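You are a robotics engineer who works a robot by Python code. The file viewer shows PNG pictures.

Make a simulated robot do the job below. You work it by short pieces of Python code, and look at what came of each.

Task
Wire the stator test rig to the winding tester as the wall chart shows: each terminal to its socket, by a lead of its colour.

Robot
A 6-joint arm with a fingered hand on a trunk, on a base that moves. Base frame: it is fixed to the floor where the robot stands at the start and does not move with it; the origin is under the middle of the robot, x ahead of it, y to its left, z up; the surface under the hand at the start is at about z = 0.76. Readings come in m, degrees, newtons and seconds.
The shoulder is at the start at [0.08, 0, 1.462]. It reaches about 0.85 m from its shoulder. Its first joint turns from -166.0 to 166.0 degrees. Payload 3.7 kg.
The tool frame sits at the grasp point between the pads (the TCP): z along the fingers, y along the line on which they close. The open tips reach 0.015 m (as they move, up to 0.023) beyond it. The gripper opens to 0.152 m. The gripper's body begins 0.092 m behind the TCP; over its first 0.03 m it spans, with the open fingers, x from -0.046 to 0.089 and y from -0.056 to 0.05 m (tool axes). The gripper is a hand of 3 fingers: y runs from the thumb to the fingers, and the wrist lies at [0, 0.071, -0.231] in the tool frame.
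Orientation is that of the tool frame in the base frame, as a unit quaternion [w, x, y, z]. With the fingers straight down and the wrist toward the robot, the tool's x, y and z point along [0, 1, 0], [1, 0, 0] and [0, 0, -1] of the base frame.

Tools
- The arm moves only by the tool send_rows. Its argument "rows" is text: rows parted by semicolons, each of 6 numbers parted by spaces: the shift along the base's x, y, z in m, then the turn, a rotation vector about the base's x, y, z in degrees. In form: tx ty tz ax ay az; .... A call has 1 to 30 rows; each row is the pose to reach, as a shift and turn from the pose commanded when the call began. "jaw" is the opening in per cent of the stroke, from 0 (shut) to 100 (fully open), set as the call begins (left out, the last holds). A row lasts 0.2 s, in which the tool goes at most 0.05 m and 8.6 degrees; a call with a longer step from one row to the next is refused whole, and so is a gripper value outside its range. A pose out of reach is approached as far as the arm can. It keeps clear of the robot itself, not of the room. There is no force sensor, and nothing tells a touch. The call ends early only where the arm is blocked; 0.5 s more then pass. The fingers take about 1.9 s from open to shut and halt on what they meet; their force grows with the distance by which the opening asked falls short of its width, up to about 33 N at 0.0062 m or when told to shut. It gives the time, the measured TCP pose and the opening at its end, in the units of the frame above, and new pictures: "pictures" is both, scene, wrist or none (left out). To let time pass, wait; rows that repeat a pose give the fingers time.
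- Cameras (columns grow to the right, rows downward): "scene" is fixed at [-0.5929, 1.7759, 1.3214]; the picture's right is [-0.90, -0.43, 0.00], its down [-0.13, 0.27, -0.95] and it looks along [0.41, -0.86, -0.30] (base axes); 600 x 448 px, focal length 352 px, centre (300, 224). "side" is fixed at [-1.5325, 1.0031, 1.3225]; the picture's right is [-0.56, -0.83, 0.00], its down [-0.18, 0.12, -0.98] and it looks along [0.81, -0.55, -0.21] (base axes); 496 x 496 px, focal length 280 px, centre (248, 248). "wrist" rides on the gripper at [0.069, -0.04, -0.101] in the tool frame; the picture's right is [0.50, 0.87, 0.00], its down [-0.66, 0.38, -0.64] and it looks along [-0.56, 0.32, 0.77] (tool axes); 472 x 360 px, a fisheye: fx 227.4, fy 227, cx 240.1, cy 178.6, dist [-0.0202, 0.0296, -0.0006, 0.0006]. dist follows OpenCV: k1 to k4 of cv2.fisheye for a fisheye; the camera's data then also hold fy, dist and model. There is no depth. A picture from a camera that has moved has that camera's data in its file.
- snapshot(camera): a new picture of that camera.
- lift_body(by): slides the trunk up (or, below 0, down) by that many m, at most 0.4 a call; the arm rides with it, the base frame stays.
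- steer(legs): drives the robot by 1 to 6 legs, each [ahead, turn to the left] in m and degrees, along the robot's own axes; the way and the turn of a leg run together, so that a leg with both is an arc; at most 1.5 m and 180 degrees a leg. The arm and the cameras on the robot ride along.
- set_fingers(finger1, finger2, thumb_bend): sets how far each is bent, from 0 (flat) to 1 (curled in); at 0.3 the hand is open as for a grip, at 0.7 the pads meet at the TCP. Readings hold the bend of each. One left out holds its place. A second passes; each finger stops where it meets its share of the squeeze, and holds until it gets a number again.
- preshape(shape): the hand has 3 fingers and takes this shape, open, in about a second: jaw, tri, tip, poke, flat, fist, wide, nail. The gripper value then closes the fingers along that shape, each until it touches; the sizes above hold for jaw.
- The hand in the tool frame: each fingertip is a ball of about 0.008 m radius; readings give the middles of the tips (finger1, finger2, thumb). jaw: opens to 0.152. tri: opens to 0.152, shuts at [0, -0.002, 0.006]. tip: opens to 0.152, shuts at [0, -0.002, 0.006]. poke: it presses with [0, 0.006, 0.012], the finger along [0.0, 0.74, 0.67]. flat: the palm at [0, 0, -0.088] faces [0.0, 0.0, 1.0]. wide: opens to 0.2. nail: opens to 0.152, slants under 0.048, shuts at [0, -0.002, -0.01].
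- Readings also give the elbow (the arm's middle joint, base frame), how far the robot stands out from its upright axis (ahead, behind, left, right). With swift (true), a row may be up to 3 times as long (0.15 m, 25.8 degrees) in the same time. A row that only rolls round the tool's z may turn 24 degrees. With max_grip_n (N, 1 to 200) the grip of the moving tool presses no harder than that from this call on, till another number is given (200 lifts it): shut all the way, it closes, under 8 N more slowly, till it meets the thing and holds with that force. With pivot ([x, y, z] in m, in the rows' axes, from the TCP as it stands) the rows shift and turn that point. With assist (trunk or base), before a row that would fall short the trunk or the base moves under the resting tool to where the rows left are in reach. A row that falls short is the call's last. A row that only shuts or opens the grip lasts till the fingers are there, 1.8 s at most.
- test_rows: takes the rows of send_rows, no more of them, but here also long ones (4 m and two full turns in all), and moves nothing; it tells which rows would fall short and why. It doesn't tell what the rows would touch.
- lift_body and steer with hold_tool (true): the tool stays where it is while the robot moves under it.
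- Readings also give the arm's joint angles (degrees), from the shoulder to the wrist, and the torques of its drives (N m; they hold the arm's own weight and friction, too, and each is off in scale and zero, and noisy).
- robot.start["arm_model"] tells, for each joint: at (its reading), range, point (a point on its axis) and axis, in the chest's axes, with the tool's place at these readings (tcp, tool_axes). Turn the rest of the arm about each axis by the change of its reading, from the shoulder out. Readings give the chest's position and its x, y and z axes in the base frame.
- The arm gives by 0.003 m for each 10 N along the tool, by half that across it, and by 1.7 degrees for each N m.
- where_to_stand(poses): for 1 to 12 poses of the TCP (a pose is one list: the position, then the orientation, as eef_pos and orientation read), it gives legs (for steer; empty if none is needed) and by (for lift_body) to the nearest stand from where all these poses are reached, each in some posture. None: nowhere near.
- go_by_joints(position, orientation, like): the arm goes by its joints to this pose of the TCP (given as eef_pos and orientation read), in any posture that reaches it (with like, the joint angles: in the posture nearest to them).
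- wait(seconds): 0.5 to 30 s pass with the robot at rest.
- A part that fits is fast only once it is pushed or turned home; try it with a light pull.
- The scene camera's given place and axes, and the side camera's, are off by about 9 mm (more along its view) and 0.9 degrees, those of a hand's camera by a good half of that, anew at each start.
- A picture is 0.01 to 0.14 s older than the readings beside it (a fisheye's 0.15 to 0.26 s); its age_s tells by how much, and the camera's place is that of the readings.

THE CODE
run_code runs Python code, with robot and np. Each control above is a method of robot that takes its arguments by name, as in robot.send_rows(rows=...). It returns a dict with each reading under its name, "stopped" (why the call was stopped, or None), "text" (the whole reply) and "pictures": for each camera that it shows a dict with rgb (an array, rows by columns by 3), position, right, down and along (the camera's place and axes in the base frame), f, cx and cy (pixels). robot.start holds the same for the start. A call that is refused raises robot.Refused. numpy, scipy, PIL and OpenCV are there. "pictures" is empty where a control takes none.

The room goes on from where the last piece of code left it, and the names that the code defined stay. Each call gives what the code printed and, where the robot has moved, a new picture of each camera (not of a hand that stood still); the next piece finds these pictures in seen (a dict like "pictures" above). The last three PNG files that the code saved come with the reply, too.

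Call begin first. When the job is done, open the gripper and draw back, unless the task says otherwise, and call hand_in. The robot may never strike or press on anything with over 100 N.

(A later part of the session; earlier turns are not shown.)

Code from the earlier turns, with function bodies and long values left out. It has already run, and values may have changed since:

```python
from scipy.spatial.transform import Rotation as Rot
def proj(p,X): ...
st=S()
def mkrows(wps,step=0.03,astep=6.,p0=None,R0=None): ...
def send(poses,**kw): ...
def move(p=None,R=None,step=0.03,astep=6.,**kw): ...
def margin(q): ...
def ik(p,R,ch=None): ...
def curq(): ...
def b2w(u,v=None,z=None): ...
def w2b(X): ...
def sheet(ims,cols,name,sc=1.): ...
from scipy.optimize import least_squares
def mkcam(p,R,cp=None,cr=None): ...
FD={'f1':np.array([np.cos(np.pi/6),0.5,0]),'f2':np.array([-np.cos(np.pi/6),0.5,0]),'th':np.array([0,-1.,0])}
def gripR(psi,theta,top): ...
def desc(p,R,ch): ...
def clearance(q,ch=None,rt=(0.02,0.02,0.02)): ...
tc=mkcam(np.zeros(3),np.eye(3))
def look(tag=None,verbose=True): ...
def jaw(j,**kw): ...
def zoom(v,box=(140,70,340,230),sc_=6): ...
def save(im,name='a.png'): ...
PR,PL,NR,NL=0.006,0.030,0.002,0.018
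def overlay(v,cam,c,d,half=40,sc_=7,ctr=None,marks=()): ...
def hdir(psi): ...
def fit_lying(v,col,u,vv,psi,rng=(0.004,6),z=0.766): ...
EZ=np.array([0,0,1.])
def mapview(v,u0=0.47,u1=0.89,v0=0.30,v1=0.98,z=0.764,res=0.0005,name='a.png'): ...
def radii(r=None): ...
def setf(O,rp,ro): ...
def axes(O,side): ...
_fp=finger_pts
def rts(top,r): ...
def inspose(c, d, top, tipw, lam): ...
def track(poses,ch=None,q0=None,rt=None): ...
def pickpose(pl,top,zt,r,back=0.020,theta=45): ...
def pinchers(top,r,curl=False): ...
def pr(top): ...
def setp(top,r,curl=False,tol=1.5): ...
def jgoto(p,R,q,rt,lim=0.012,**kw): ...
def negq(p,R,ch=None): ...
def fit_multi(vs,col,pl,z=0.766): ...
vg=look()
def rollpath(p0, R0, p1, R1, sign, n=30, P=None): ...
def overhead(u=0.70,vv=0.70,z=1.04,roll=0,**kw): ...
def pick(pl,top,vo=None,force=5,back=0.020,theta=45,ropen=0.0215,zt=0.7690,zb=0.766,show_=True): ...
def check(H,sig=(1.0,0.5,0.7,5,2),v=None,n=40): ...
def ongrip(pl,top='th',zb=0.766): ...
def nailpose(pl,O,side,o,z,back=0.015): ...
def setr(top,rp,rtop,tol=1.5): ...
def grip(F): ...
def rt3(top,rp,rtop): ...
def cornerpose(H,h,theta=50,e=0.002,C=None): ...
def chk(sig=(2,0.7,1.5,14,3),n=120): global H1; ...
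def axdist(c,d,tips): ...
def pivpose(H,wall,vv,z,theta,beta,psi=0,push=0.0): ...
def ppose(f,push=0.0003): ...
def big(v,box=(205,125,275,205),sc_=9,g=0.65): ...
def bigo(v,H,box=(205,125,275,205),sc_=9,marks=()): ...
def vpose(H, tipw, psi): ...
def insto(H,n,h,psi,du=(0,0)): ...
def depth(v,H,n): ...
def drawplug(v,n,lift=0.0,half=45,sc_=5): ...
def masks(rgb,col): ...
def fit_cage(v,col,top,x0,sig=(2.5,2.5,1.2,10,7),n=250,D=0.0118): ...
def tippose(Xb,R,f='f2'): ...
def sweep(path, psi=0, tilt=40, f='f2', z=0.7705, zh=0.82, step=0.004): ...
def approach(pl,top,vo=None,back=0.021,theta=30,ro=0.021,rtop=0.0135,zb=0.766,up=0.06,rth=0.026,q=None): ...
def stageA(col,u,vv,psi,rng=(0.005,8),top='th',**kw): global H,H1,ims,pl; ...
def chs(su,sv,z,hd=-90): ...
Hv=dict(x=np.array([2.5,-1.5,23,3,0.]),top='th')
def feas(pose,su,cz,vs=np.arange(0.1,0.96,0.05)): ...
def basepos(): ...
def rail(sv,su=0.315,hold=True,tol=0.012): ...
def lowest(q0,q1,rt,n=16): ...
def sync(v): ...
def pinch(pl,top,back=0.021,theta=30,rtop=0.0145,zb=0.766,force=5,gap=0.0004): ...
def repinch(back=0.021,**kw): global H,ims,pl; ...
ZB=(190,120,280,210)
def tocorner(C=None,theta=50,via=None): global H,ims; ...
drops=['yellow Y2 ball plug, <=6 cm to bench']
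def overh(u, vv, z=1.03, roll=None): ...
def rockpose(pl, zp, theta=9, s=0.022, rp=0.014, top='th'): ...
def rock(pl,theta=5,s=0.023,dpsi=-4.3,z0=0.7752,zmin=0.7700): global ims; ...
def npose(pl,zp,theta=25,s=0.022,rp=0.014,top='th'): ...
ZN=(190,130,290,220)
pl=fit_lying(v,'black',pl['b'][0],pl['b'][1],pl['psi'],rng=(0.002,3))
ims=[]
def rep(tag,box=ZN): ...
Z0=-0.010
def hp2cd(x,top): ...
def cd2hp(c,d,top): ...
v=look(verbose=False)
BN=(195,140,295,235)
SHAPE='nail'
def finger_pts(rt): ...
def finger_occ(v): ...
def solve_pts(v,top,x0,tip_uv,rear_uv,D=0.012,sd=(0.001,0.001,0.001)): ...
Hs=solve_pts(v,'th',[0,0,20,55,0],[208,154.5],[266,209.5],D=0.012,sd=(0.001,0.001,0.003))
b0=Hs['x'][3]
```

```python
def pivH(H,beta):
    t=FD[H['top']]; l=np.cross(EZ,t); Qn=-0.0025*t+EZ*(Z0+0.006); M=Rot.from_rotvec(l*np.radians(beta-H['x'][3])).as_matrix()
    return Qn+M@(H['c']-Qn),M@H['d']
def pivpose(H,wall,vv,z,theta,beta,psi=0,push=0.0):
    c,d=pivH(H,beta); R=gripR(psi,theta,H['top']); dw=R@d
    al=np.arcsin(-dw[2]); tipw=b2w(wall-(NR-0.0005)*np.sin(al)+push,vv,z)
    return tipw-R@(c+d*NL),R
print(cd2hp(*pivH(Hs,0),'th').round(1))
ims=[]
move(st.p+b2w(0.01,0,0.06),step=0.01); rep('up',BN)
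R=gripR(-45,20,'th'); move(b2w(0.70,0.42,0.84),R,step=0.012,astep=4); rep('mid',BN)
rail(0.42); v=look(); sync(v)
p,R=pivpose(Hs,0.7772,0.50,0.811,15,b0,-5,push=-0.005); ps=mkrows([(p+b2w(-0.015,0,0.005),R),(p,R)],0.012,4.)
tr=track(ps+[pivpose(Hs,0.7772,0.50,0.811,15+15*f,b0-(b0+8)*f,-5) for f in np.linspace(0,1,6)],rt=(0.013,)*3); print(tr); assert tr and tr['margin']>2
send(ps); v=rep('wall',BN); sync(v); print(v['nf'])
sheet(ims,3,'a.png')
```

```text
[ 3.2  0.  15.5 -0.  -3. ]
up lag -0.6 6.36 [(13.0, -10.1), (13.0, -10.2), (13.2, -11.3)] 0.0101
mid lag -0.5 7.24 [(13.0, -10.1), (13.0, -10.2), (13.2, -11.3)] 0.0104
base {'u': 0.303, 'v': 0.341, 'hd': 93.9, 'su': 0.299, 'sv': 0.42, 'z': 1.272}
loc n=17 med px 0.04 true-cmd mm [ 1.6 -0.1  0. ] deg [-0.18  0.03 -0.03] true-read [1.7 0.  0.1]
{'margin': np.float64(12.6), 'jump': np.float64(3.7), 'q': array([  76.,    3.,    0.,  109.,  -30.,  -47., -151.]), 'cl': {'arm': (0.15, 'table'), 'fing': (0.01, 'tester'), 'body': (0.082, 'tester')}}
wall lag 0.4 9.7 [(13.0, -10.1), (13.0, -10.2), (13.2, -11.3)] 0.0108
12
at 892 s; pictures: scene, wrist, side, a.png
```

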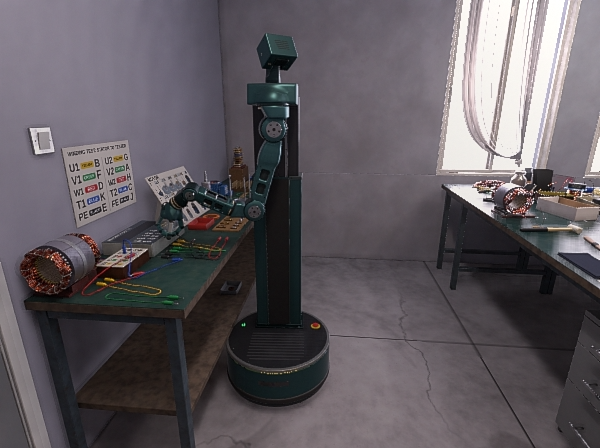

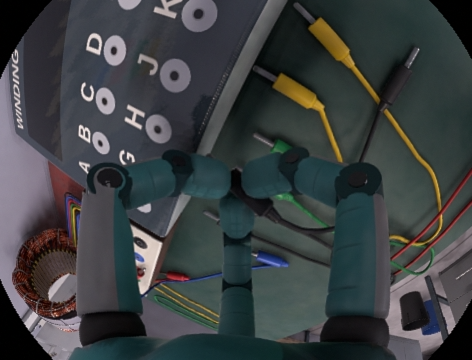

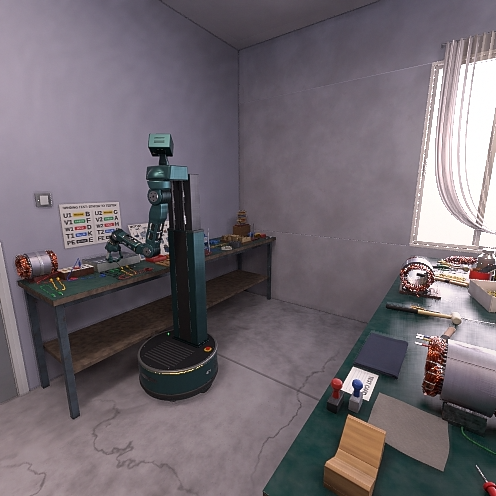

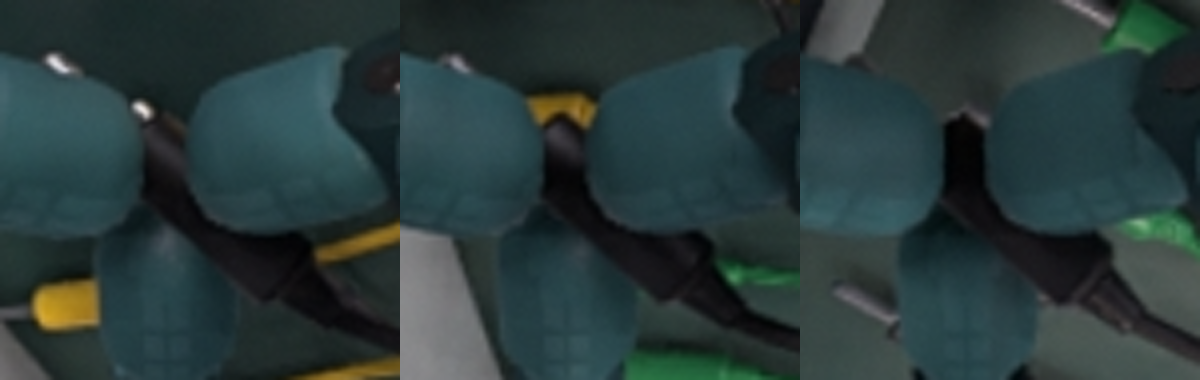

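```python
ims=[]
def ppose(f,push=0.0003): return pivpose(Hs,0.7772,0.50,0.811,15+15*f,b0-(b0+6)*f,-5,push=push)
jaw(0,max_grip_n=7); move(*ppose(0,0.0),step=0.002); v=look(verbose=False); print((w2b(v['p']-v['cp'])*1000).round(1))
for k in range(6):
    send([ppose((k+j/3)/6) for j in(1,2,3)]); v=look(verbose=False); print(k,(w2b(v['p']-v['cp'])*1000).round(1),radii())
    c,d=pivH(Hs,b0-(b0+6)*(k+1)/6); ims.append(bigo(v,dict(c=c,d=d),BN,4))
    if np.mean([a for a,b in radii()])<10: break
sheet(ims,3,'a.png',1.1)
```

```text
[-0.2  0.2 -0.8]
0 [-0.9  0.3 -0.9] [(13.0, -10.9), (13.9, -9.7), (13.2, -11.3)]
1 [-1.   0.5 -0.5] [(14.1, -10.1), (14.0, -11.3), (11.6, -13.7)]
2 [-0.6  0.6 -0.1] [(13.0, -11.4), (14.0, -11.3), (11.6, -13.7)]
3 [-0.4  1.1  0.2] [(13.5, -10.7), (14.0, -11.3), (11.6, -13.7)]
4 [-1.   0.5 -0.5] [(13.5, -10.7), (13.5, -10.9), (11.6, -13.7)]
5 [-0.1  0.3 -0.7] [(8.6, -9.5), (9.0, -8.9), (7.0, -9.9)]
at 908 s; pictures: scene, wrist, side, a.png
```

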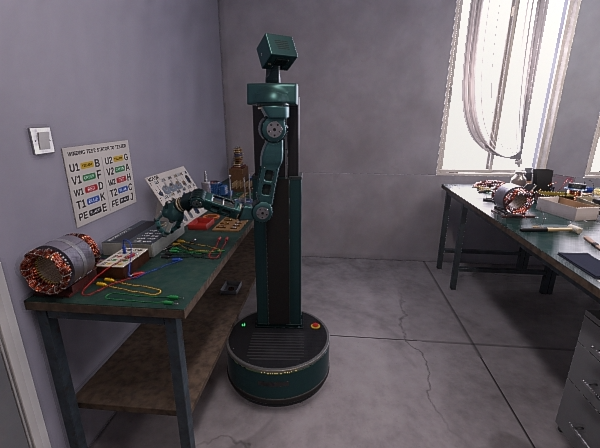

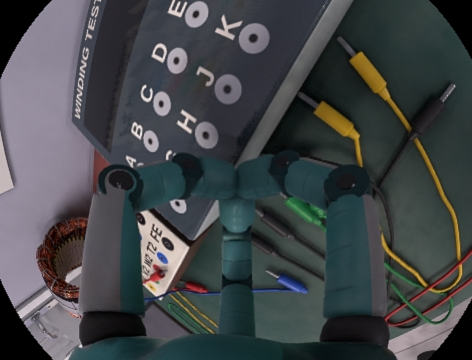

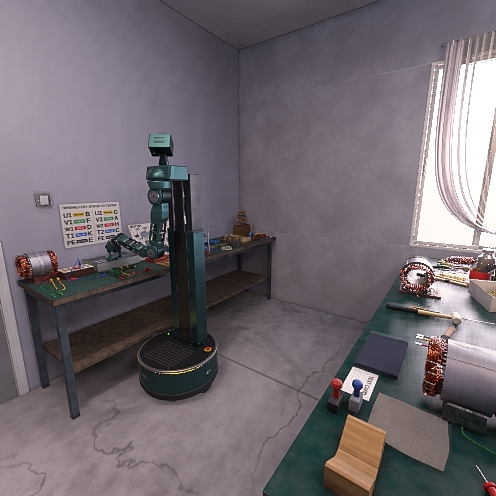

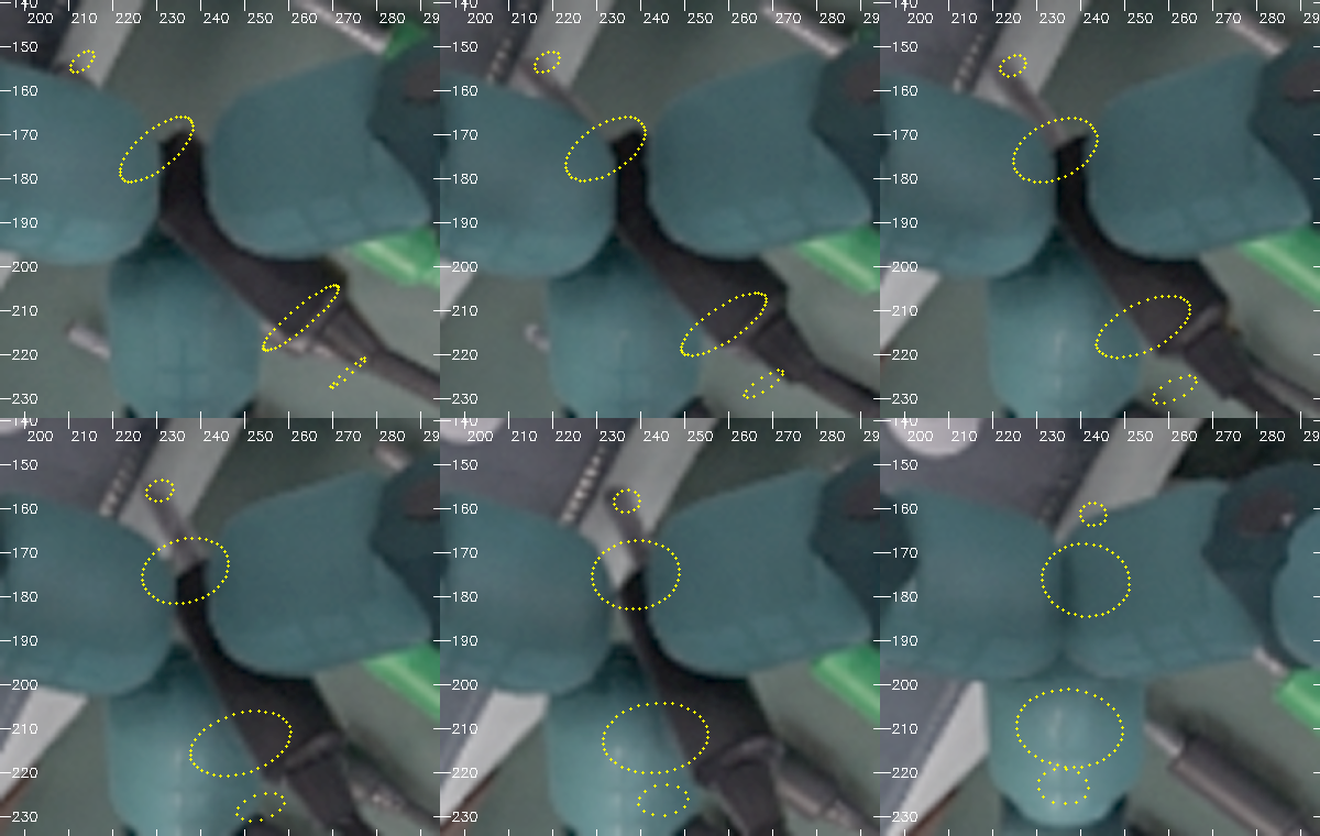

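```python
drops.append('black K2 ball plug, ~6 cm, wall push')
move(st.p+b2w(-0.02,0,0.07)); jaw(100,max_grip_n=200)
vo=overh(0.69,0.50,1.04); print(vo['q'])
mapview(vo,u0=0.47,u1=0.86,v0=0.28,v1=0.72,res=0.00045)
Hn=dict(x=np.array([-3,0,23,55,0.]),top='th'); Hn['c'],Hn['d'],_=hp2cd(Hn['x'],'th'); Hn['tip']=Hn['c']+Hn['d']*NL
def feas(pose,su=0.305,cz=1.27,vs=np.arange(0.1,0.76,0.05),rt=None):
    s_=[]
    for sv in vs:
        so=[q for q in ik(*pose,chs(su,sv,cz,90)) if margin(q)>5 and q[3]>30 and q[5]<-10]
        s_.append('   .' if not so else '%4d'%so[0][6])
    return ''.join(s_)
print(' '*12,''.join('%4d'%(100*x) for x in np.arange(0.1,0.76,0.05)))
for n in('K','G','V2'):
    for a in(150,180,210):
        for cz in(1.27,1.35): print('%-3s%4d %.2f'%(n,a,cz),feas(insto(Hn,n,-0.005,a),cz=cz))
```

```text
loc n=12 med px 0.03 true-cmd mm [-0.4  0.5 -0.9] deg [0.07 0.23 0.21] true-read [ 0.1 -0.5 -0.4]
[54.9, 16.9, 0.0, 104.7, -64.4, -91.4, -161.3]
               10  15  20  25  30  35  40  45  50  55  60  65  70  75
K   150 1.27   78  71  65  60  54  47  41  34  27  20  13   7   1  -3
K   150 1.35    .  77  70  64  57  51  44  37  29  22  14   8   1  -3
K   180 1.27   41  36  30  24  18  11   3  -3 -10 -17 -24 -30 -35 -40
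K   180 1.35   44  38  32  26  19  12   4  -3 -11 -19 -26 -32 -38 -44
K   210 1.27    4  -1  -7 -13 -19 -26 -33 -40 -47 -53 -59 -65 -71 -77
K   210 1.35    4  -1  -7 -14 -21 -29 -36 -43 -50 -57 -63 -69 -76   .
G   150 1.27    .   .  78  71  66  60  54  48  41  34  27  20  14   7
G   150 1.35    .   .   .   .  70  64  58  51  44  37  29  22  15   8
G   180 1.27    .  46  41  36  30  24  18  11   4  -3 -10 -17 -23 -29
G   180 1.35    .   .  44  39  33  26  19  12   4  -3 -11 -18 -25 -32
G   210 1.27   13   9   4  -1  -6 -13 -19 -26 -33 -40 -47 -53 -59 -65
G   210 1.35    .   9   4  -1  -7 -14 -21 -28 -36 -43 -50 -57 -63 -69
V2  150 1.27    .   .   .   .   .   .   .  73  68  62  56  50  43  36
V2  150 1.35    .   .   .   .   .   .   .   .  72  66  60  53  46  39
V2  180 1.27    .   .   .   .   .  48  43  37  32  26  20  13   5  -1
V2  180 1.35    .   .   .   .   .   .  46  40  34  28  21  14   6  -1
V2  210 1.27    .   .   .   .  14  10   5   0  -5 -11 -18 -25 -32 -39
V2  210 1.35    .   .   .   .   .  11   5   0  -5 -12 -19 -27 -34 -42
at 913 s; pictures: scene, wrist, side, a.png
```

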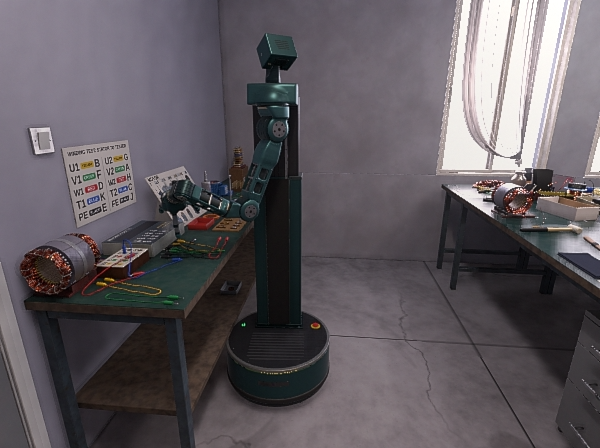

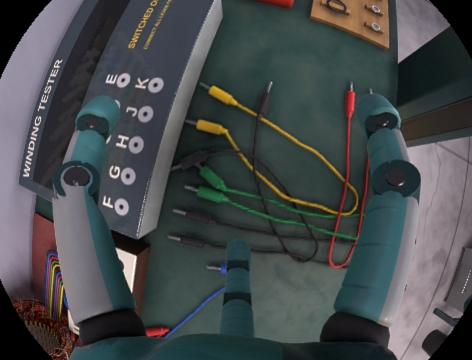

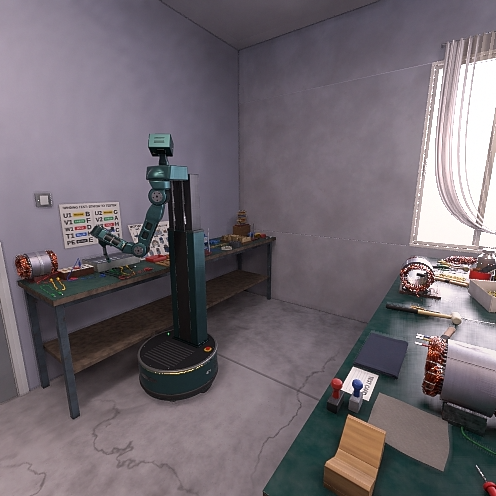

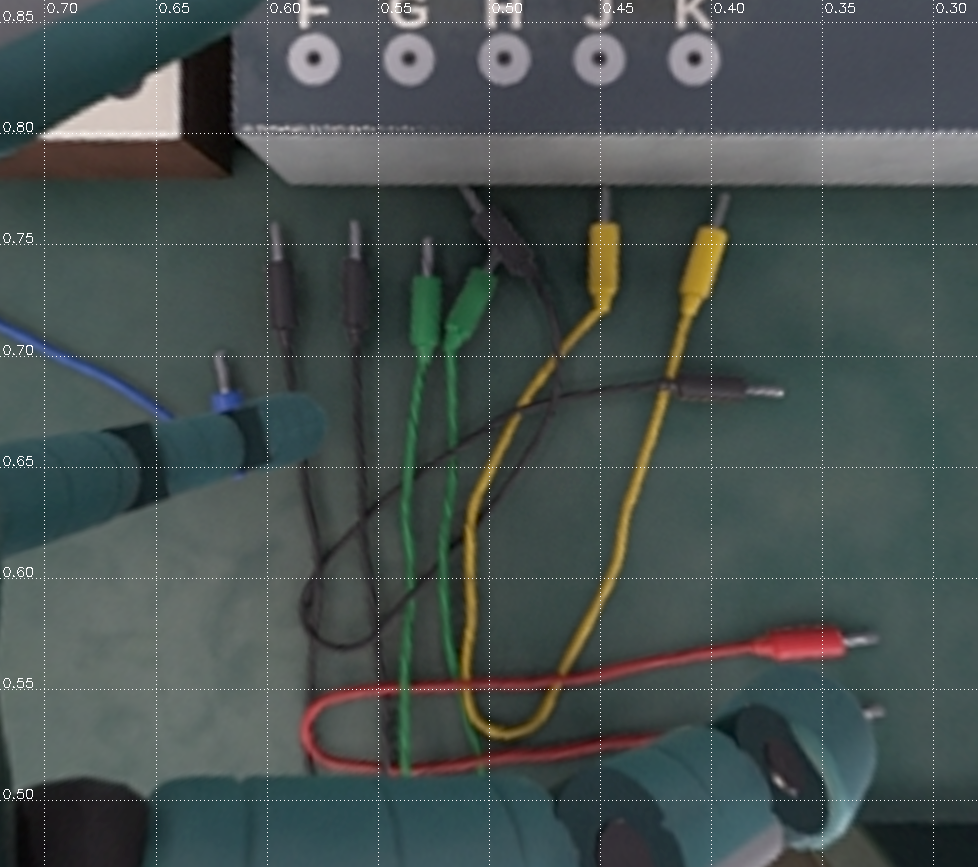

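```python
def shape(s_):
    global SHAPE,Z0
    grip(200)
    if st.r['shape']!=s_ or s_=='nail': st.r=robot.preshape(shape=s_)
    SHAPE=s_; Z0=-0.010 if s_=='nail' else 0.006
def mkpl(u,vv,psi,col,z=0.766): return dict(c=b2w(u,vv,z),d=hdir(psi),psi=psi,col=col,b=np.array([u,vv,z]))
def drag(pl0,way,back=0.021,lift=0.002,force=6,up=0.09,rth=0.024):
    global pl,ims
    shape('jaw')
    pl,ims=approach(pl0,'th',vo,back=back,up=up,rth=rth)
    H,im=pinch(pl,'th',back=back,force=force); ims.append(im)
    z=(st.p+st.R@(-FD['th']*0.00725+EZ*0.006))[2]
    wps=[(st.p+[0,0,lift],st.R)]+[pickpose(mkpl(*w_,pl['col']),'th',z+lift,0.0145,back,30) for w_ in way]
    wps.append((wps[-1][0]-[0,0,lift-0.0003],wps[-1][1]))
    ps=mkrows(wps,0.007,3); tr=track(ps); assert tr and tr['margin']>1.5 and tr['jump']<20,tr
    send(ps); v=look(verbose=False); print(radii()); ims.append(zoom(v,ZB,4))
    grip(200); setr('th',0.020,0.018); move(st.p+b2w(-0.003,0,0.05),step=0.012); sheet(ims,4,'b.png')
pl=fit_lying(vo,'black',0.685,0.386,-92,rng=(0.005,8)); print(pl['b'].round(4),round(pl['psi'],1),round(pl['score']))
for w_ in (pl,mkpl(0.675,0.345,-80,'black')):
    print(feas(pickpose(w_,'th',0.771,0.0145,0.021,30)),'|',feas(pickpose(w_,'th',0.88,0.0145,0.021,30)))
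rail(0.58); v=look(); sync(v)
drag(pl,[(0.675,0.345,-80)])
shape('nail'); vo=overh(0.68,0.42,1.02); mapview(vo,u0=0.52,u1=0.82,v0=0.26,v1=0.62,res=0.0005)
```

```text
[0.6847 0.3865 0.766 ] -93.3 62
   .   .   .   .   .   .   .   . -89 -92 -95 -97 -98 -99 |    .   .   .   .   .   .   .   .   .-115-116-118-119-120
   .   .   .   .   .   . -93 -97-100-103-106-109-111-113 |    .   .   .   .   .   .   .-119-121-124-127-130-132-134
base {'u': 0.312, 'v': 0.471, 'hd': 89.7, 'su': 0.312, 'sv': 0.554, 'z': 1.27}
loc n=12 med px 0.03 true-cmd mm [ 0.9 -1.2 -0.6] deg [-0.03 -0.03 -0.02] true-read [-0.6 -0.6  0. ]
{'margin': np.float64(9.9), 'jump': np.float64(2.5), 'q': array([ 86.,  15.,   0.,  83., -71., -99., -95.]), 'cl': {'arm': (0.1, 'tester'), 'fing': (0.006, 'table'), 'body': (0.064, 'tester')}}
plug [0.6849 0.3864 0.766 ] -94.0 112 nf 4
loc n=2 med px 0.01 true-cmd mm [0.9 0.3 0.6] deg [ 0.24  0.32 -0.45] true-read [ 0.2 -0.7  0.6]
touch at 0.7702 nf 1
lag [-0.5 -0.1  1. ] [(17.2, 6.5), (16.2, 5.3), (16.1, 7.4)]
[(15.9, 7.3), (12.9, 7.7), (15.9, 6.2)]
loc n=2 med px 0.01 true-cmd mm [-0.   0.2  1.1] deg [-0.35 -0.16 -0.04] true-read [-0.  -0.3 -0.1]
grip [-6.   1.5 21.1 59.7  1.1] 36
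[(17.0, 6.7), (9.7, 5.3), (15.9, 6.2)]
loc n=7 med px 0.02 true-cmd mm [-0.3 -0.  -1. ] deg [ 0.12 -0.31  0.51] true-read [ 0.6 -0.9 -0. ]
at 958 s; pictures: scene, wrist, side, b.png, a.png
```

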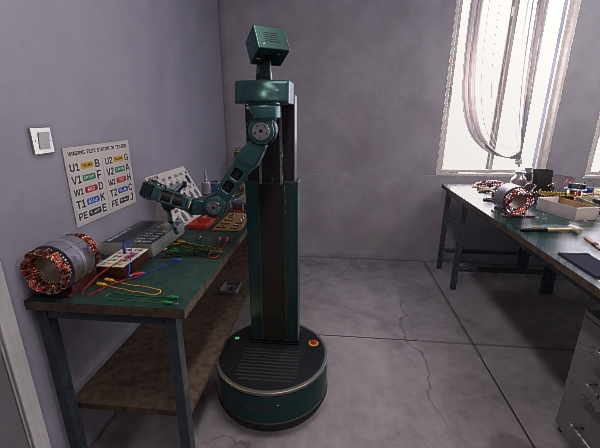

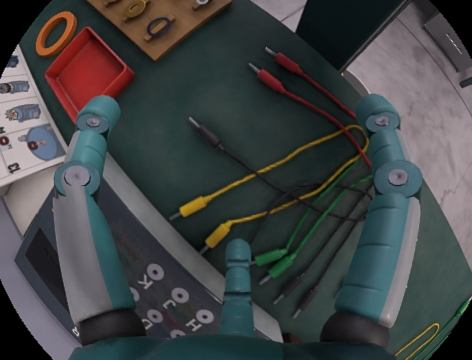

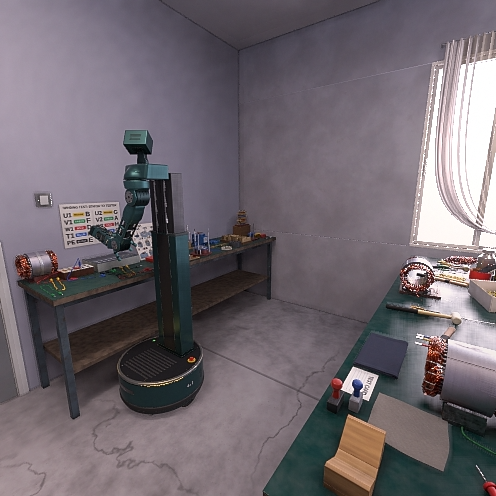

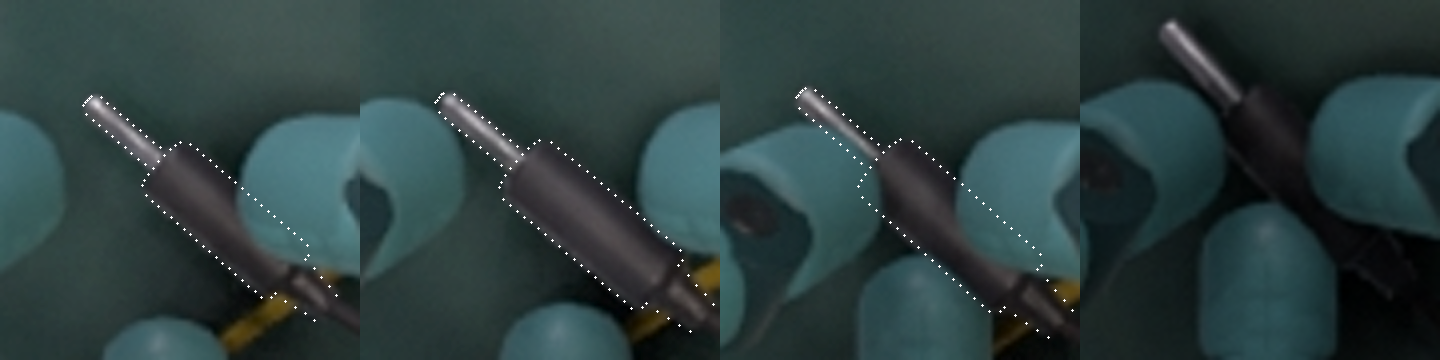

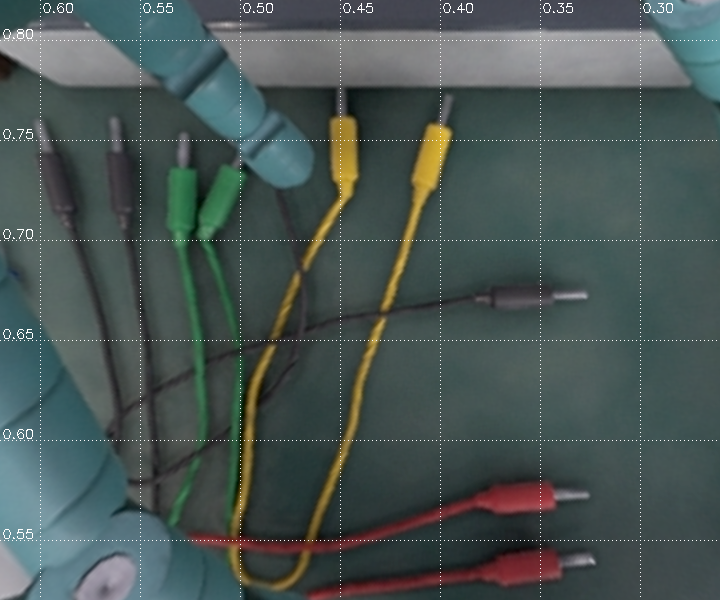

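```python
def npick(pl0,theta=27,s=0.0255,up=0.09,zt=0.7694,zb=0.766,op=15,F=(12,24)):
    global pl,ims,Hs,vg
    dz=zb-0.766; pl=pl0
    if SHAPE!='nail': shape('nail')
    p,R=npose(pl,0.786+dz,theta,s); ph=p+[0,0,up]; q=negq(ph,R); assert q is not None,'no ik'
    ps=mkrows([(p,R)],0.012,p0=ph,R0=R); tr=track(ps+[npose(pl,0.772+dz,theta,s)],q0=q,rt=(0.02,)*3); print(tr)
    assert tr and tr['margin']>1.5 and tr['jump']<25 and min(x[0] for x in tr['cl'].values())>-0.002,tr
    jaw(op,max_grip_n=200); lw=lowest(curq(),q,(0.02,)*3); assert lw.min()>min(lw[0],lw[-1])-0.03,lw
    jgoto(ph,R,q,(0.02,)*3); send(ps); v=look(verbose=False); sync(v)
    pl=fit_lying(v,pl['col'],pl['b'][0],pl['b'][1],pl['psi'],rng=(0.003,4),z=zb); pl=fit_multi([vo,v],pl['col'],pl,zb) if v['nf']>=4 else pl
    print('plug',pl['b'].round(4),round(pl['psi'],1),round(pl['score']),'nf',v['nf']); ims=[overlay(v,v['cam'],pl['c'],pl['d'],45,4)]
    move(*npose(pl,0.780+dz,theta,s),step=0.005,astep=3); e=[]
    for z in (0.7775,0.775,0.7735):
        move(*npose(pl,z+dz,theta,s),step=0.004); v=look(verbose=False); e.append((v['p']-v['cp']))
    t0=st.r['joint torques'][1]; e=np.mean(e,0); v2=dict(v,p=v['cp']+e,R=v['R'],cam=mkcam(v['cp']+e,v['R']))
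    p2=fit_multi([v2],pl['col'],pl,zb); print('offset',(w2b(e)*1000).round(1),'plug',p2['b'].round(4),round(p2['psi'],1),round(p2['score']))
    ims.append(overlay(v,v2['cam'],pl['c'],pl['d'],45,4)); st.p=st.p+e
    move(*npose(pl,zt+dz,theta,s),step=0.003); v=look(verbose=False); print('lag %.1f torque %.1f'%((v['p']-v['cp'])[2]*1000,st.r['joint torques'][1]-t0))
    jaw(0,max_grip_n=5); st.r=robot.wait(seconds=0.5); v=look(verbose=False); print(radii()); ims.append(zoom(v,(195,135,285,225),4))
    move(st.p+[0,0,0.012],step=0.004)
    for f in F: jaw(0,max_grip_n=f); st.r=robot.wait(seconds=0.5)
    vg=look(verbose=False); print(radii(),vg['w']); ims.append(zoom(vg,(195,135,285,225),4)); sheet(ims,4,'b.png')
    save(big(vg,BH,8,0.55),'a.png')
BH=(185,135,290,225)
pl=fit_lying(vo,'black',0.672,0.345,-90,rng=(0.005,8)); print(pl['b'].round(4),round(pl['psi'],1),round(pl['score']))
npick(pl)
```

```text
[0.6725 0.3453 0.766 ] -87.8 58
{'margin': np.float64(20.1), 'jump': np.float64(3.0), 'q': array([ 94.,   9.,   0.,  88., -66., -87., -99.]), 'cl': {'arm': (0.111, 'tester'), 'fing': (0.001, 'table'), 'body': (0.067, 'table')}}
plug [0.6726 0.3455 0.766 ] -89.0 42 nf 0
offset [0.1 0.3 0.3] plug [0.6725 0.3458 0.766 ] -89.6 40
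lag 0.2 torque -0.8
[(14.9, -8.7), (13.9, -9.5), (6.6, -12.7)]
[(14.1, -9.4), (14.3, -10.1), (-2.6, -19.6)] 0.0023
at 976 s; pictures: scene, wrist, side, b.png, a.png
```

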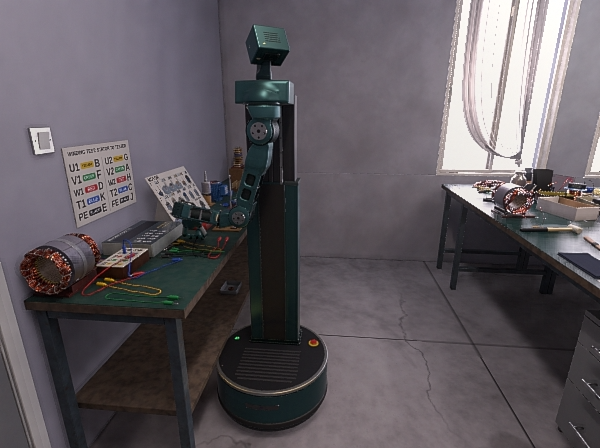

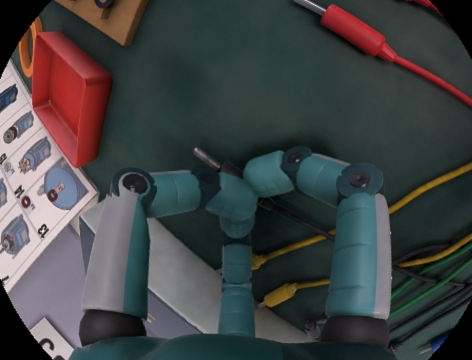

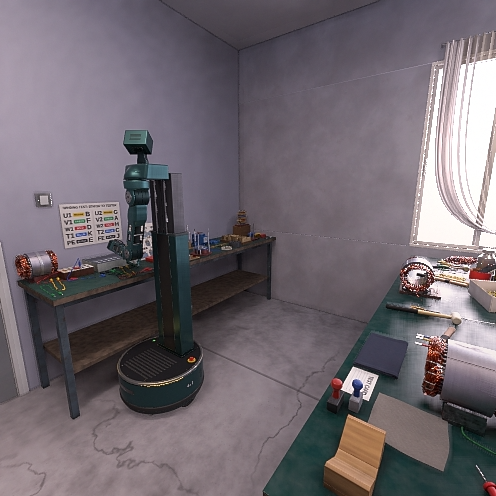

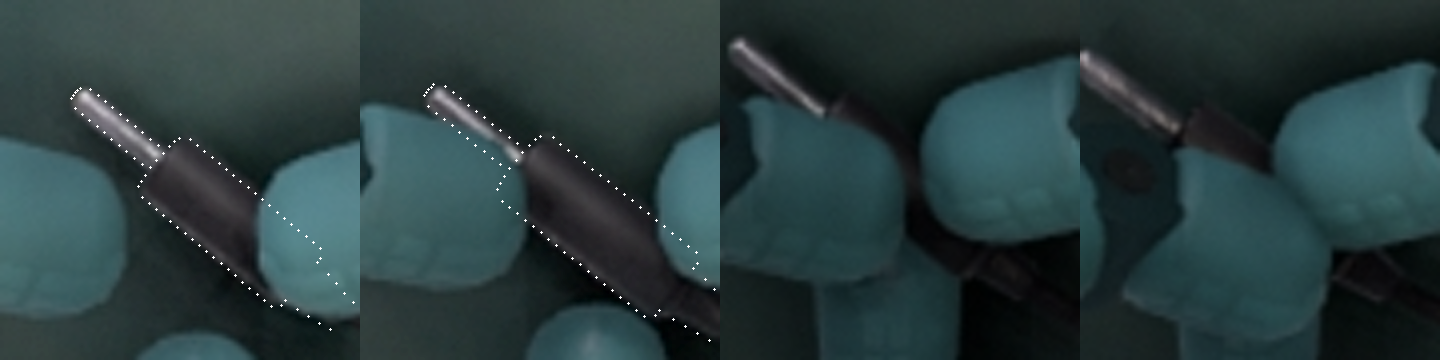

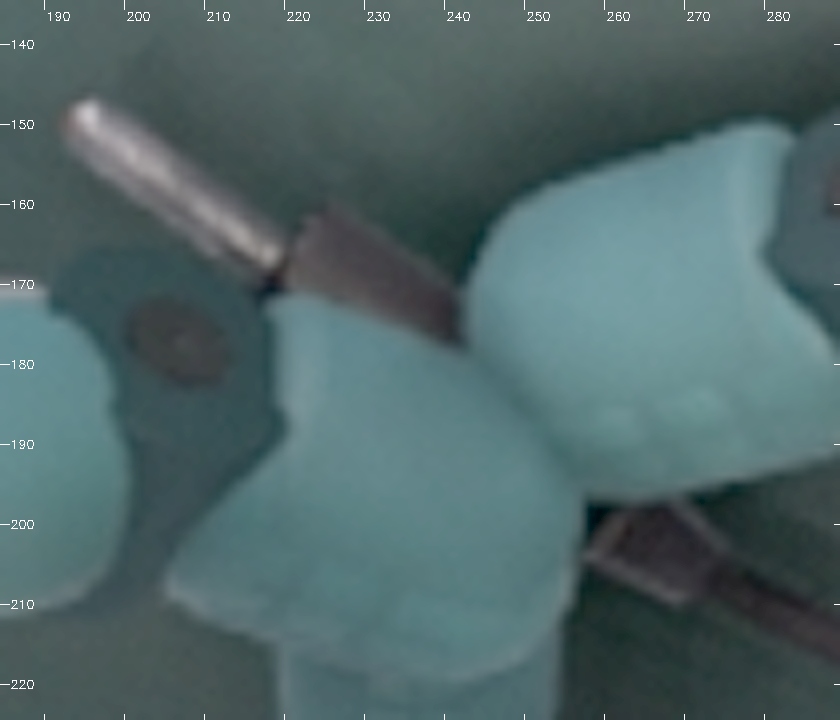

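```python
print(st.r['bend']); ims=[]
BH2=(175,130,295,230)
for b in (0.88,0.94,1.0):
    st.r=robot.set_fingers(thumb_bend=b); v=rep(b,BH2); print(st.r['bend'],st.r['shape'])
sheet(ims,3,'a.png')
```

```text
[0.73, 0.73, 0.95]
0.88 lag 0.1 8.66 [(10.3, -10.5), (10.6, -11.1), (-17.7, -20.0)] 0.0034
[0.74, 0.74, 0.87] fingers
0.94 lag 0.1 8.9 [(7.7, -13.2), (7.3, -13.2), (-23.8, -28.0)] 0.0106
[0.76, 0.76, 0.93] fingers
1.0 lag 0.1 8.34 [(8.0, -14.2), (6.9, -13.3), (-28.8, -42.6)] 0.0244
[0.76, 0.76, 1.0] fingers
at 981 s; pictures: scene, wrist, side, a.png
```

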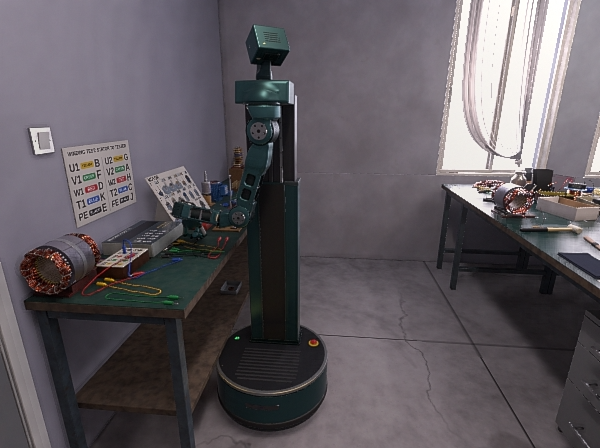

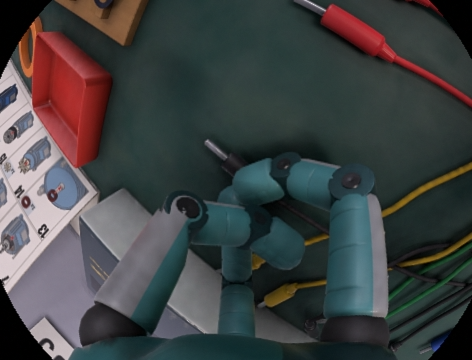

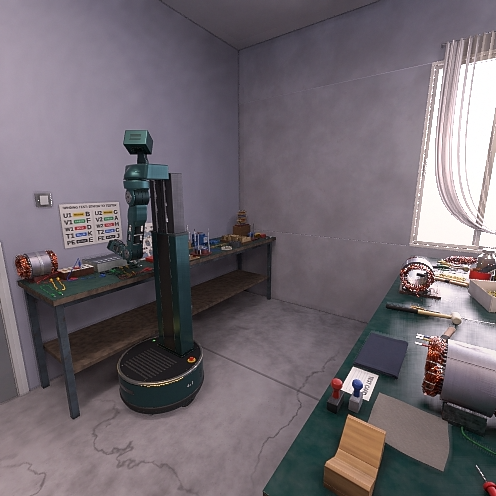

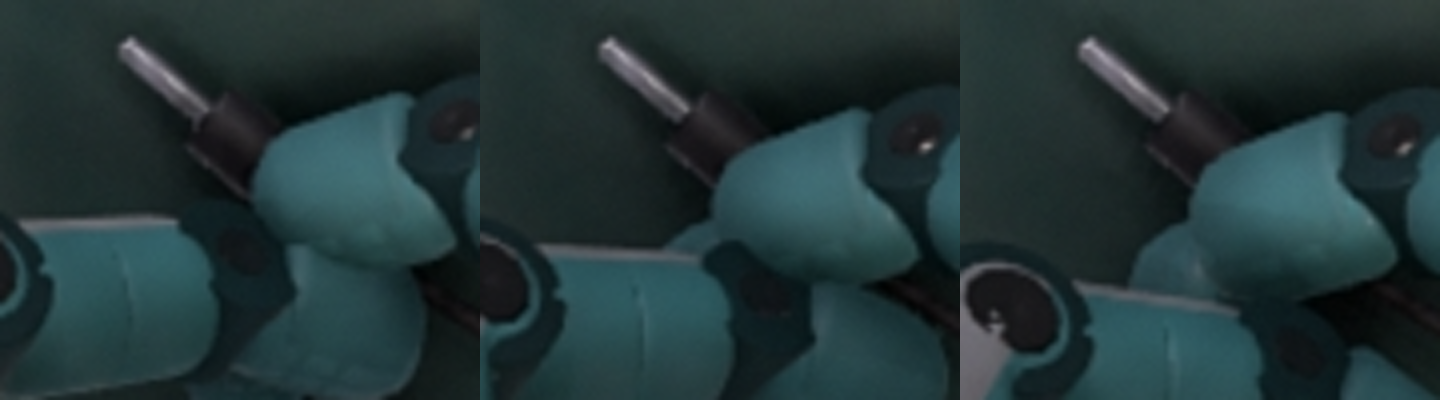

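```python
drops.append('black K2 other plug, 1 cm, thumb curl')
move(st.p+[0,0,0.03],step=0.01)
shape('nail'); jaw(15); print('nail',radii(),st.r['bend'])
st.r=robot.set_fingers(thumb_bend=1.0); print(radii(),st.r['bend']); st.r=robot.set_fingers(thumb_bend=1.0); print(radii(),st.r['bend'])
for b in (0.72,0.75,0.8):
    st.r=robot.set_fingers(finger1=b,finger2=b); print(b,radii(),st.r['bend'])
shape('nail'); jaw(15); st.r=robot.set_fingers(thumb_bend=1.0); st.r=robot.set_fingers(thumb_bend=1.0); grip(5); print(radii(),st.r['bend'])
st.r=robot.set_fingers(finger1=1.0,finger2=1.0); print('to 1',radii(),st.r['bend'])
for i in range(3): st.r=robot.wait(seconds=0.5); print(radii(),st.r['bend'])
```

```text
nail [(17.7, -10.7), (17.7, -11.1), (19.8, -10.2)] [0.72, 0.72, 0.56]
[(18.6, -9.4), (20.4, -10.7), (-26.8, -36.2)] [0.7, 0.7, 0.97]
[(18.6, -9.4), (20.4, -10.7), (-30.3, -41.5)] [0.7, 0.7, 1.0]
0.72 [(8.8, 4.9), (8.2, 5.3), (-29.4, -39.4)] [0.7, 0.71, 1.0]
0.75 [(6.6, 3.2), (6.9, 3.2), (-29.9, -41.5)] [0.71, 0.71, 1.0]
0.8 [(6.3, 1.4), (5.8, 0.5), (-30.4, -41.0)] [0.72, 0.72, 1.0]
[(19.6, -10.2), (18.3, -9.7), (-27.9, -40.1)] [0.7, 0.71, 1.0]
to 1 [(9.7, -15.6), (8.6, -14.2), (-28.5, -43.2)] [0.76, 0.76, 1.0]
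[(9.7, -15.6), (8.5, -15.3), (-27.2, -43.9)] [0.76, 0.76, 1.0]
[(9.7, -15.6), (8.5, -15.3), (-27.8, -45.2)] [0.76, 0.76, 1.0]
[(9.7, -15.6), (8.5, -15.3), (-27.8, -45.0)] [0.76, 0.76, 1.0]
at 1001 s; pictures: scene, wrist, side
```

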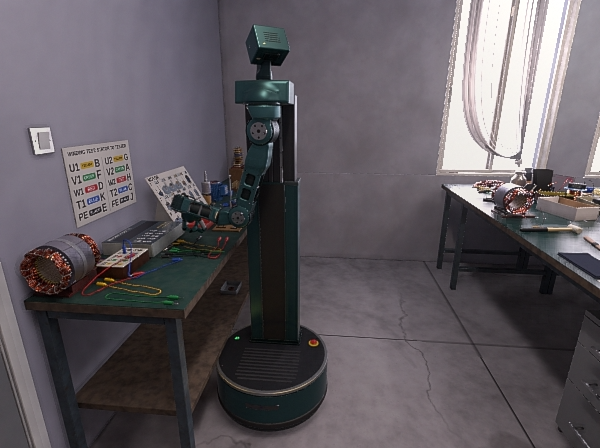

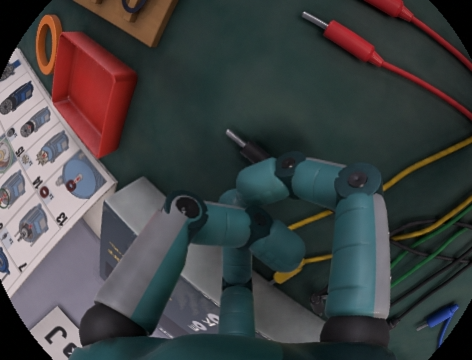

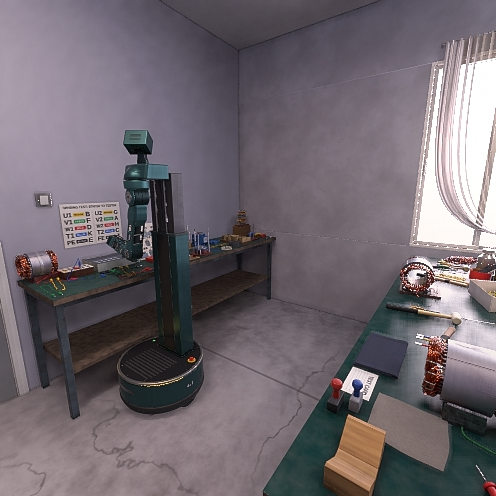

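```python
def prep2(op=15):
    shape('nail'); jaw(op); st.r=robot.wait(seconds=0.5); st.r=robot.set_fingers(thumb_bend=1.0); st.r=robot.set_fingers(thumb_bend=1.0)
for b in (0.85,0.9,0.95):
    prep2(); r0=radii(); grip(6); st.r=robot.set_fingers(finger1=b,finger2=b); r1=radii(); st.r=robot.wait(seconds=1); print(b,r0[:2],r1[:2],radii()[:2],st.r['bend'])
```

```text
0.85 [(20.1, -9.3), (19.3, -9.5)] [(12.8, -8.0), (14.0, -8.5)] [(7.8, -7.7), (8.0, -6.2)] [0.74, 0.74, 1.0]
0.9 [(20.6, -10.4), (19.9, -10.5)] [(11.8, -10.2), (10.3, -10.3)] [(9.2, -10.1), (6.9, -10.2)] [0.75, 0.75, 1.0]
0.95 [(20.0, -10.3), (19.8, -9.8)] [(9.1, -15.9), (10.4, -16.6)] [(7.9, -16.8), (8.5, -15.1)] [0.77, 0.76, 1.0]
at 1030 s; pictures: scene, wrist, side
```

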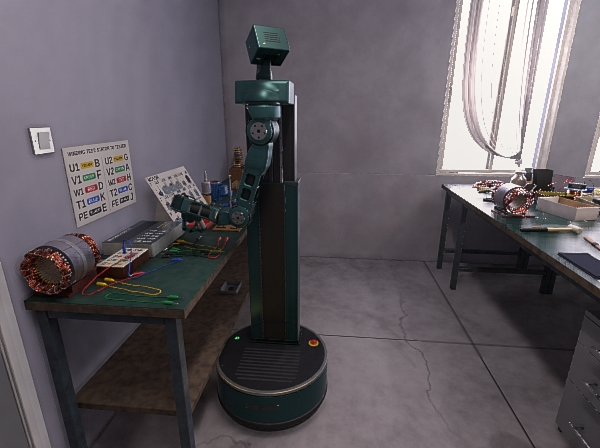

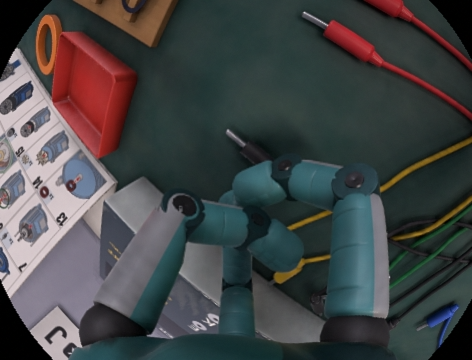

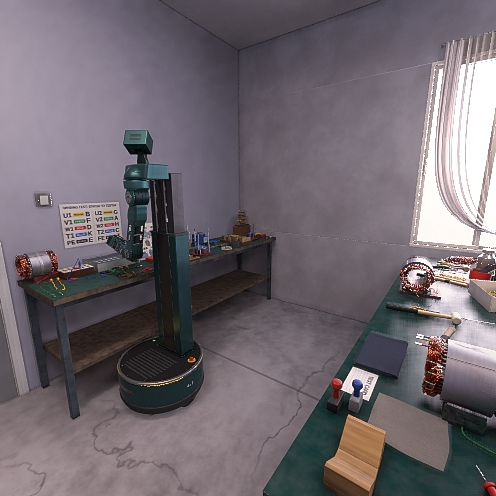

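```python
def finger_pts(rt):
    mcp=np.array([0.036,-0.092])
    if rt<-0.02: tip=np.array([-0.030,-0.041]); dip=np.array([-0.011,-0.031]); pip=np.array([0.024,-0.034])
    elif SHAPE!='nail' or rt>0.05: return _fp(rt)
    else: tip=np.array([rt,-0.010]); dip=np.array([rt+0.0205,-0.0195]); pip=np.array([np.interp(rt,[0.006,0.02,0.031],[0.054,0.063,0.069]),np.interp(rt,[0.006,0.02,0.031],[-0.042,-0.0455,-0.049])])
    return [(tip,0.0085),((tip+dip)/2,0.010),(dip,0.0105),(dip*.67+pip*.33,0.0105),(dip*.33+pip*.67,0.011),(pip,0.013),(pip*.67+mcp*.33,0.013),(pip*.33+mcp*.67,0.013),(mcp,0.014)]
RT2=(0.02,0.02,-0.03); RTH=(0.014,0.014,-0.03)
ZP=(180,125,280,215)
def squeeze(F,b=0.9):
    grip(F); st.r=robot.set_fingers(finger1=b,finger2=b); st.r=robot.wait(seconds=0.5)
def npick(pl0,theta=25,s=0.0245,up=0.09,zt=0.7697,zb=0.766,F=(12,),prep=True):
    global pl,ims,Hs,vg,Hg
    dz=zb-0.766; pl=pl0
    if prep: prep2()
    p,R=npose(pl,0.786+dz,theta,s); ph=p+[0,0,up]; q=negq(ph,R); assert q is not None,'no ik'
    ps=mkrows([(p,R)],0.012,p0=ph,R0=R); tr=track(ps+[npose(pl,0.772+dz,theta,s)],q0=q,rt=RT2); print(tr)
    assert tr and tr['margin']>1.5 and tr['jump']<25 and min(x[0] for x in tr['cl'].values())>-0.003,tr
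    lw=lowest(curq(),q,RT2); assert lw.min()>min(lw[0],lw[-1])-0.03,lw
    jgoto(ph,R,q,RT2); send(ps); v=look(verbose=False); sync(v)
    pl=fit_lying(v,pl['col'],pl['b'][0],pl['b'][1],pl['psi'],rng=(0.004,6),z=zb)
    print('plug',pl['b'].round(4),round(pl['psi'],1),round(pl['score']),'nf',v['nf']); ims=[overlay(v,v['cam'],pl['c'],pl['d'],45,4)]
    move(*npose(pl,0.780+dz,theta,s),step=0.005,astep=3); e=[]
    for z in (0.7775,0.775,0.7735):
        move(*npose(pl,z+dz,theta,s),step=0.004); v=look(verbose=False); e.append((v['p']-v['cp']))
    t0=st.r['joint torques'][1]; e=np.mean(e,0); v2=dict(v,p=v['cp']+e,R=v['R'],cam=mkcam(v['cp']+e,v['R']))
    pl=fit_multi([v2],pl['col'],pl,zb); print('offset',(w2b(e)*1000).round(1),'plug',pl['b'].round(4),round(pl['psi'],1),round(pl['score']))
    ims.append(overlay(v,v2['cam'],pl['c'],pl['d'],45,4)); st.p=st.p+e
    move(*npose(pl,zt+dz,theta,s),step=0.003); v=look(verbose=False); print('lag %.1f torque %.1f'%((v['p']-v['cp'])[2]*1000,st.r['joint torques'][1]-t0))
    squeeze(6); v=look(verbose=False); print(radii()); ims.append(zoom(v,(185,125,275,215),4))
    v2=dict(v,p=v['cp'],cam=mkcam(v['cp'],v['R'])); pg=fit_multi([v2],pl['col'],pl,zb); xg=cd2hp(v['R'].T@(pg['c']-v['cp']),v['R'].T@pg['d'],'th'); print('on table',xg.round(1),round(pg['score']))
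    c,d,P=hp2cd(xg,'th'); Hg=dict(x=xg,c=c,d=d,P=P,tip=c+d*NL,col=pl['col'],top='th')
    move(st.p+[0,0,0.012],step=0.004)
    for f in F: squeeze(f)
    vg=look(verbose=False); print(radii()); ims.append(zoom(vg,(185,125,275,215),4)); sheet(ims,4,'b.png')
    save(bigo(vg,Hg,BH,7),'a.png')
move(st.p+[0,0,0.04]); prep2(); v=look(); sync(v)
pl=fit_lying(v,'black',0.672,0.345,-90,rng=(0.01,12)); print(pl['b'].round(4),round(pl['psi'],1),round(pl['score']))
npick(pl,up=0.06,prep=False)
```

```text
loc n=5 med px 0.04 true-cmd mm [ 0.7  0.6 -1.1] deg [ 0.02 -0.18 -0.49] true-read [ 2.2 -0.3 -0.6]
[0.6719 0.3474 0.766 ] -90.4 41
{'margin': np.float64(20.0), 'jump': np.float64(2.9), 'q': array([ 95.,  11.,   0.,  88., -65., -89., -99.]), 'cl': {'arm': (0.11, 'tester'), 'fing': (0.002, 'table'), 'body': (0.069, 'table')}}
plug [0.6722 0.3466 0.766 ] -91.4 46 nf 0
offset [-0.8  0.9  0.7] plug [0.6715 0.3469 0.766 ] -90.7 50
lag -0.9 torque -1.1
[(16.4, -10.0), (17.8, -10.0), (-28.4, -44.3)]
on table [-3.9  1.3 24.2 65.2 -0.3] 49
[(6.4, -11.0), (9.0, -11.4), (-28.3, -45.7)]
at 1052 s; pictures: scene, wrist, side, b.png, a.png
```

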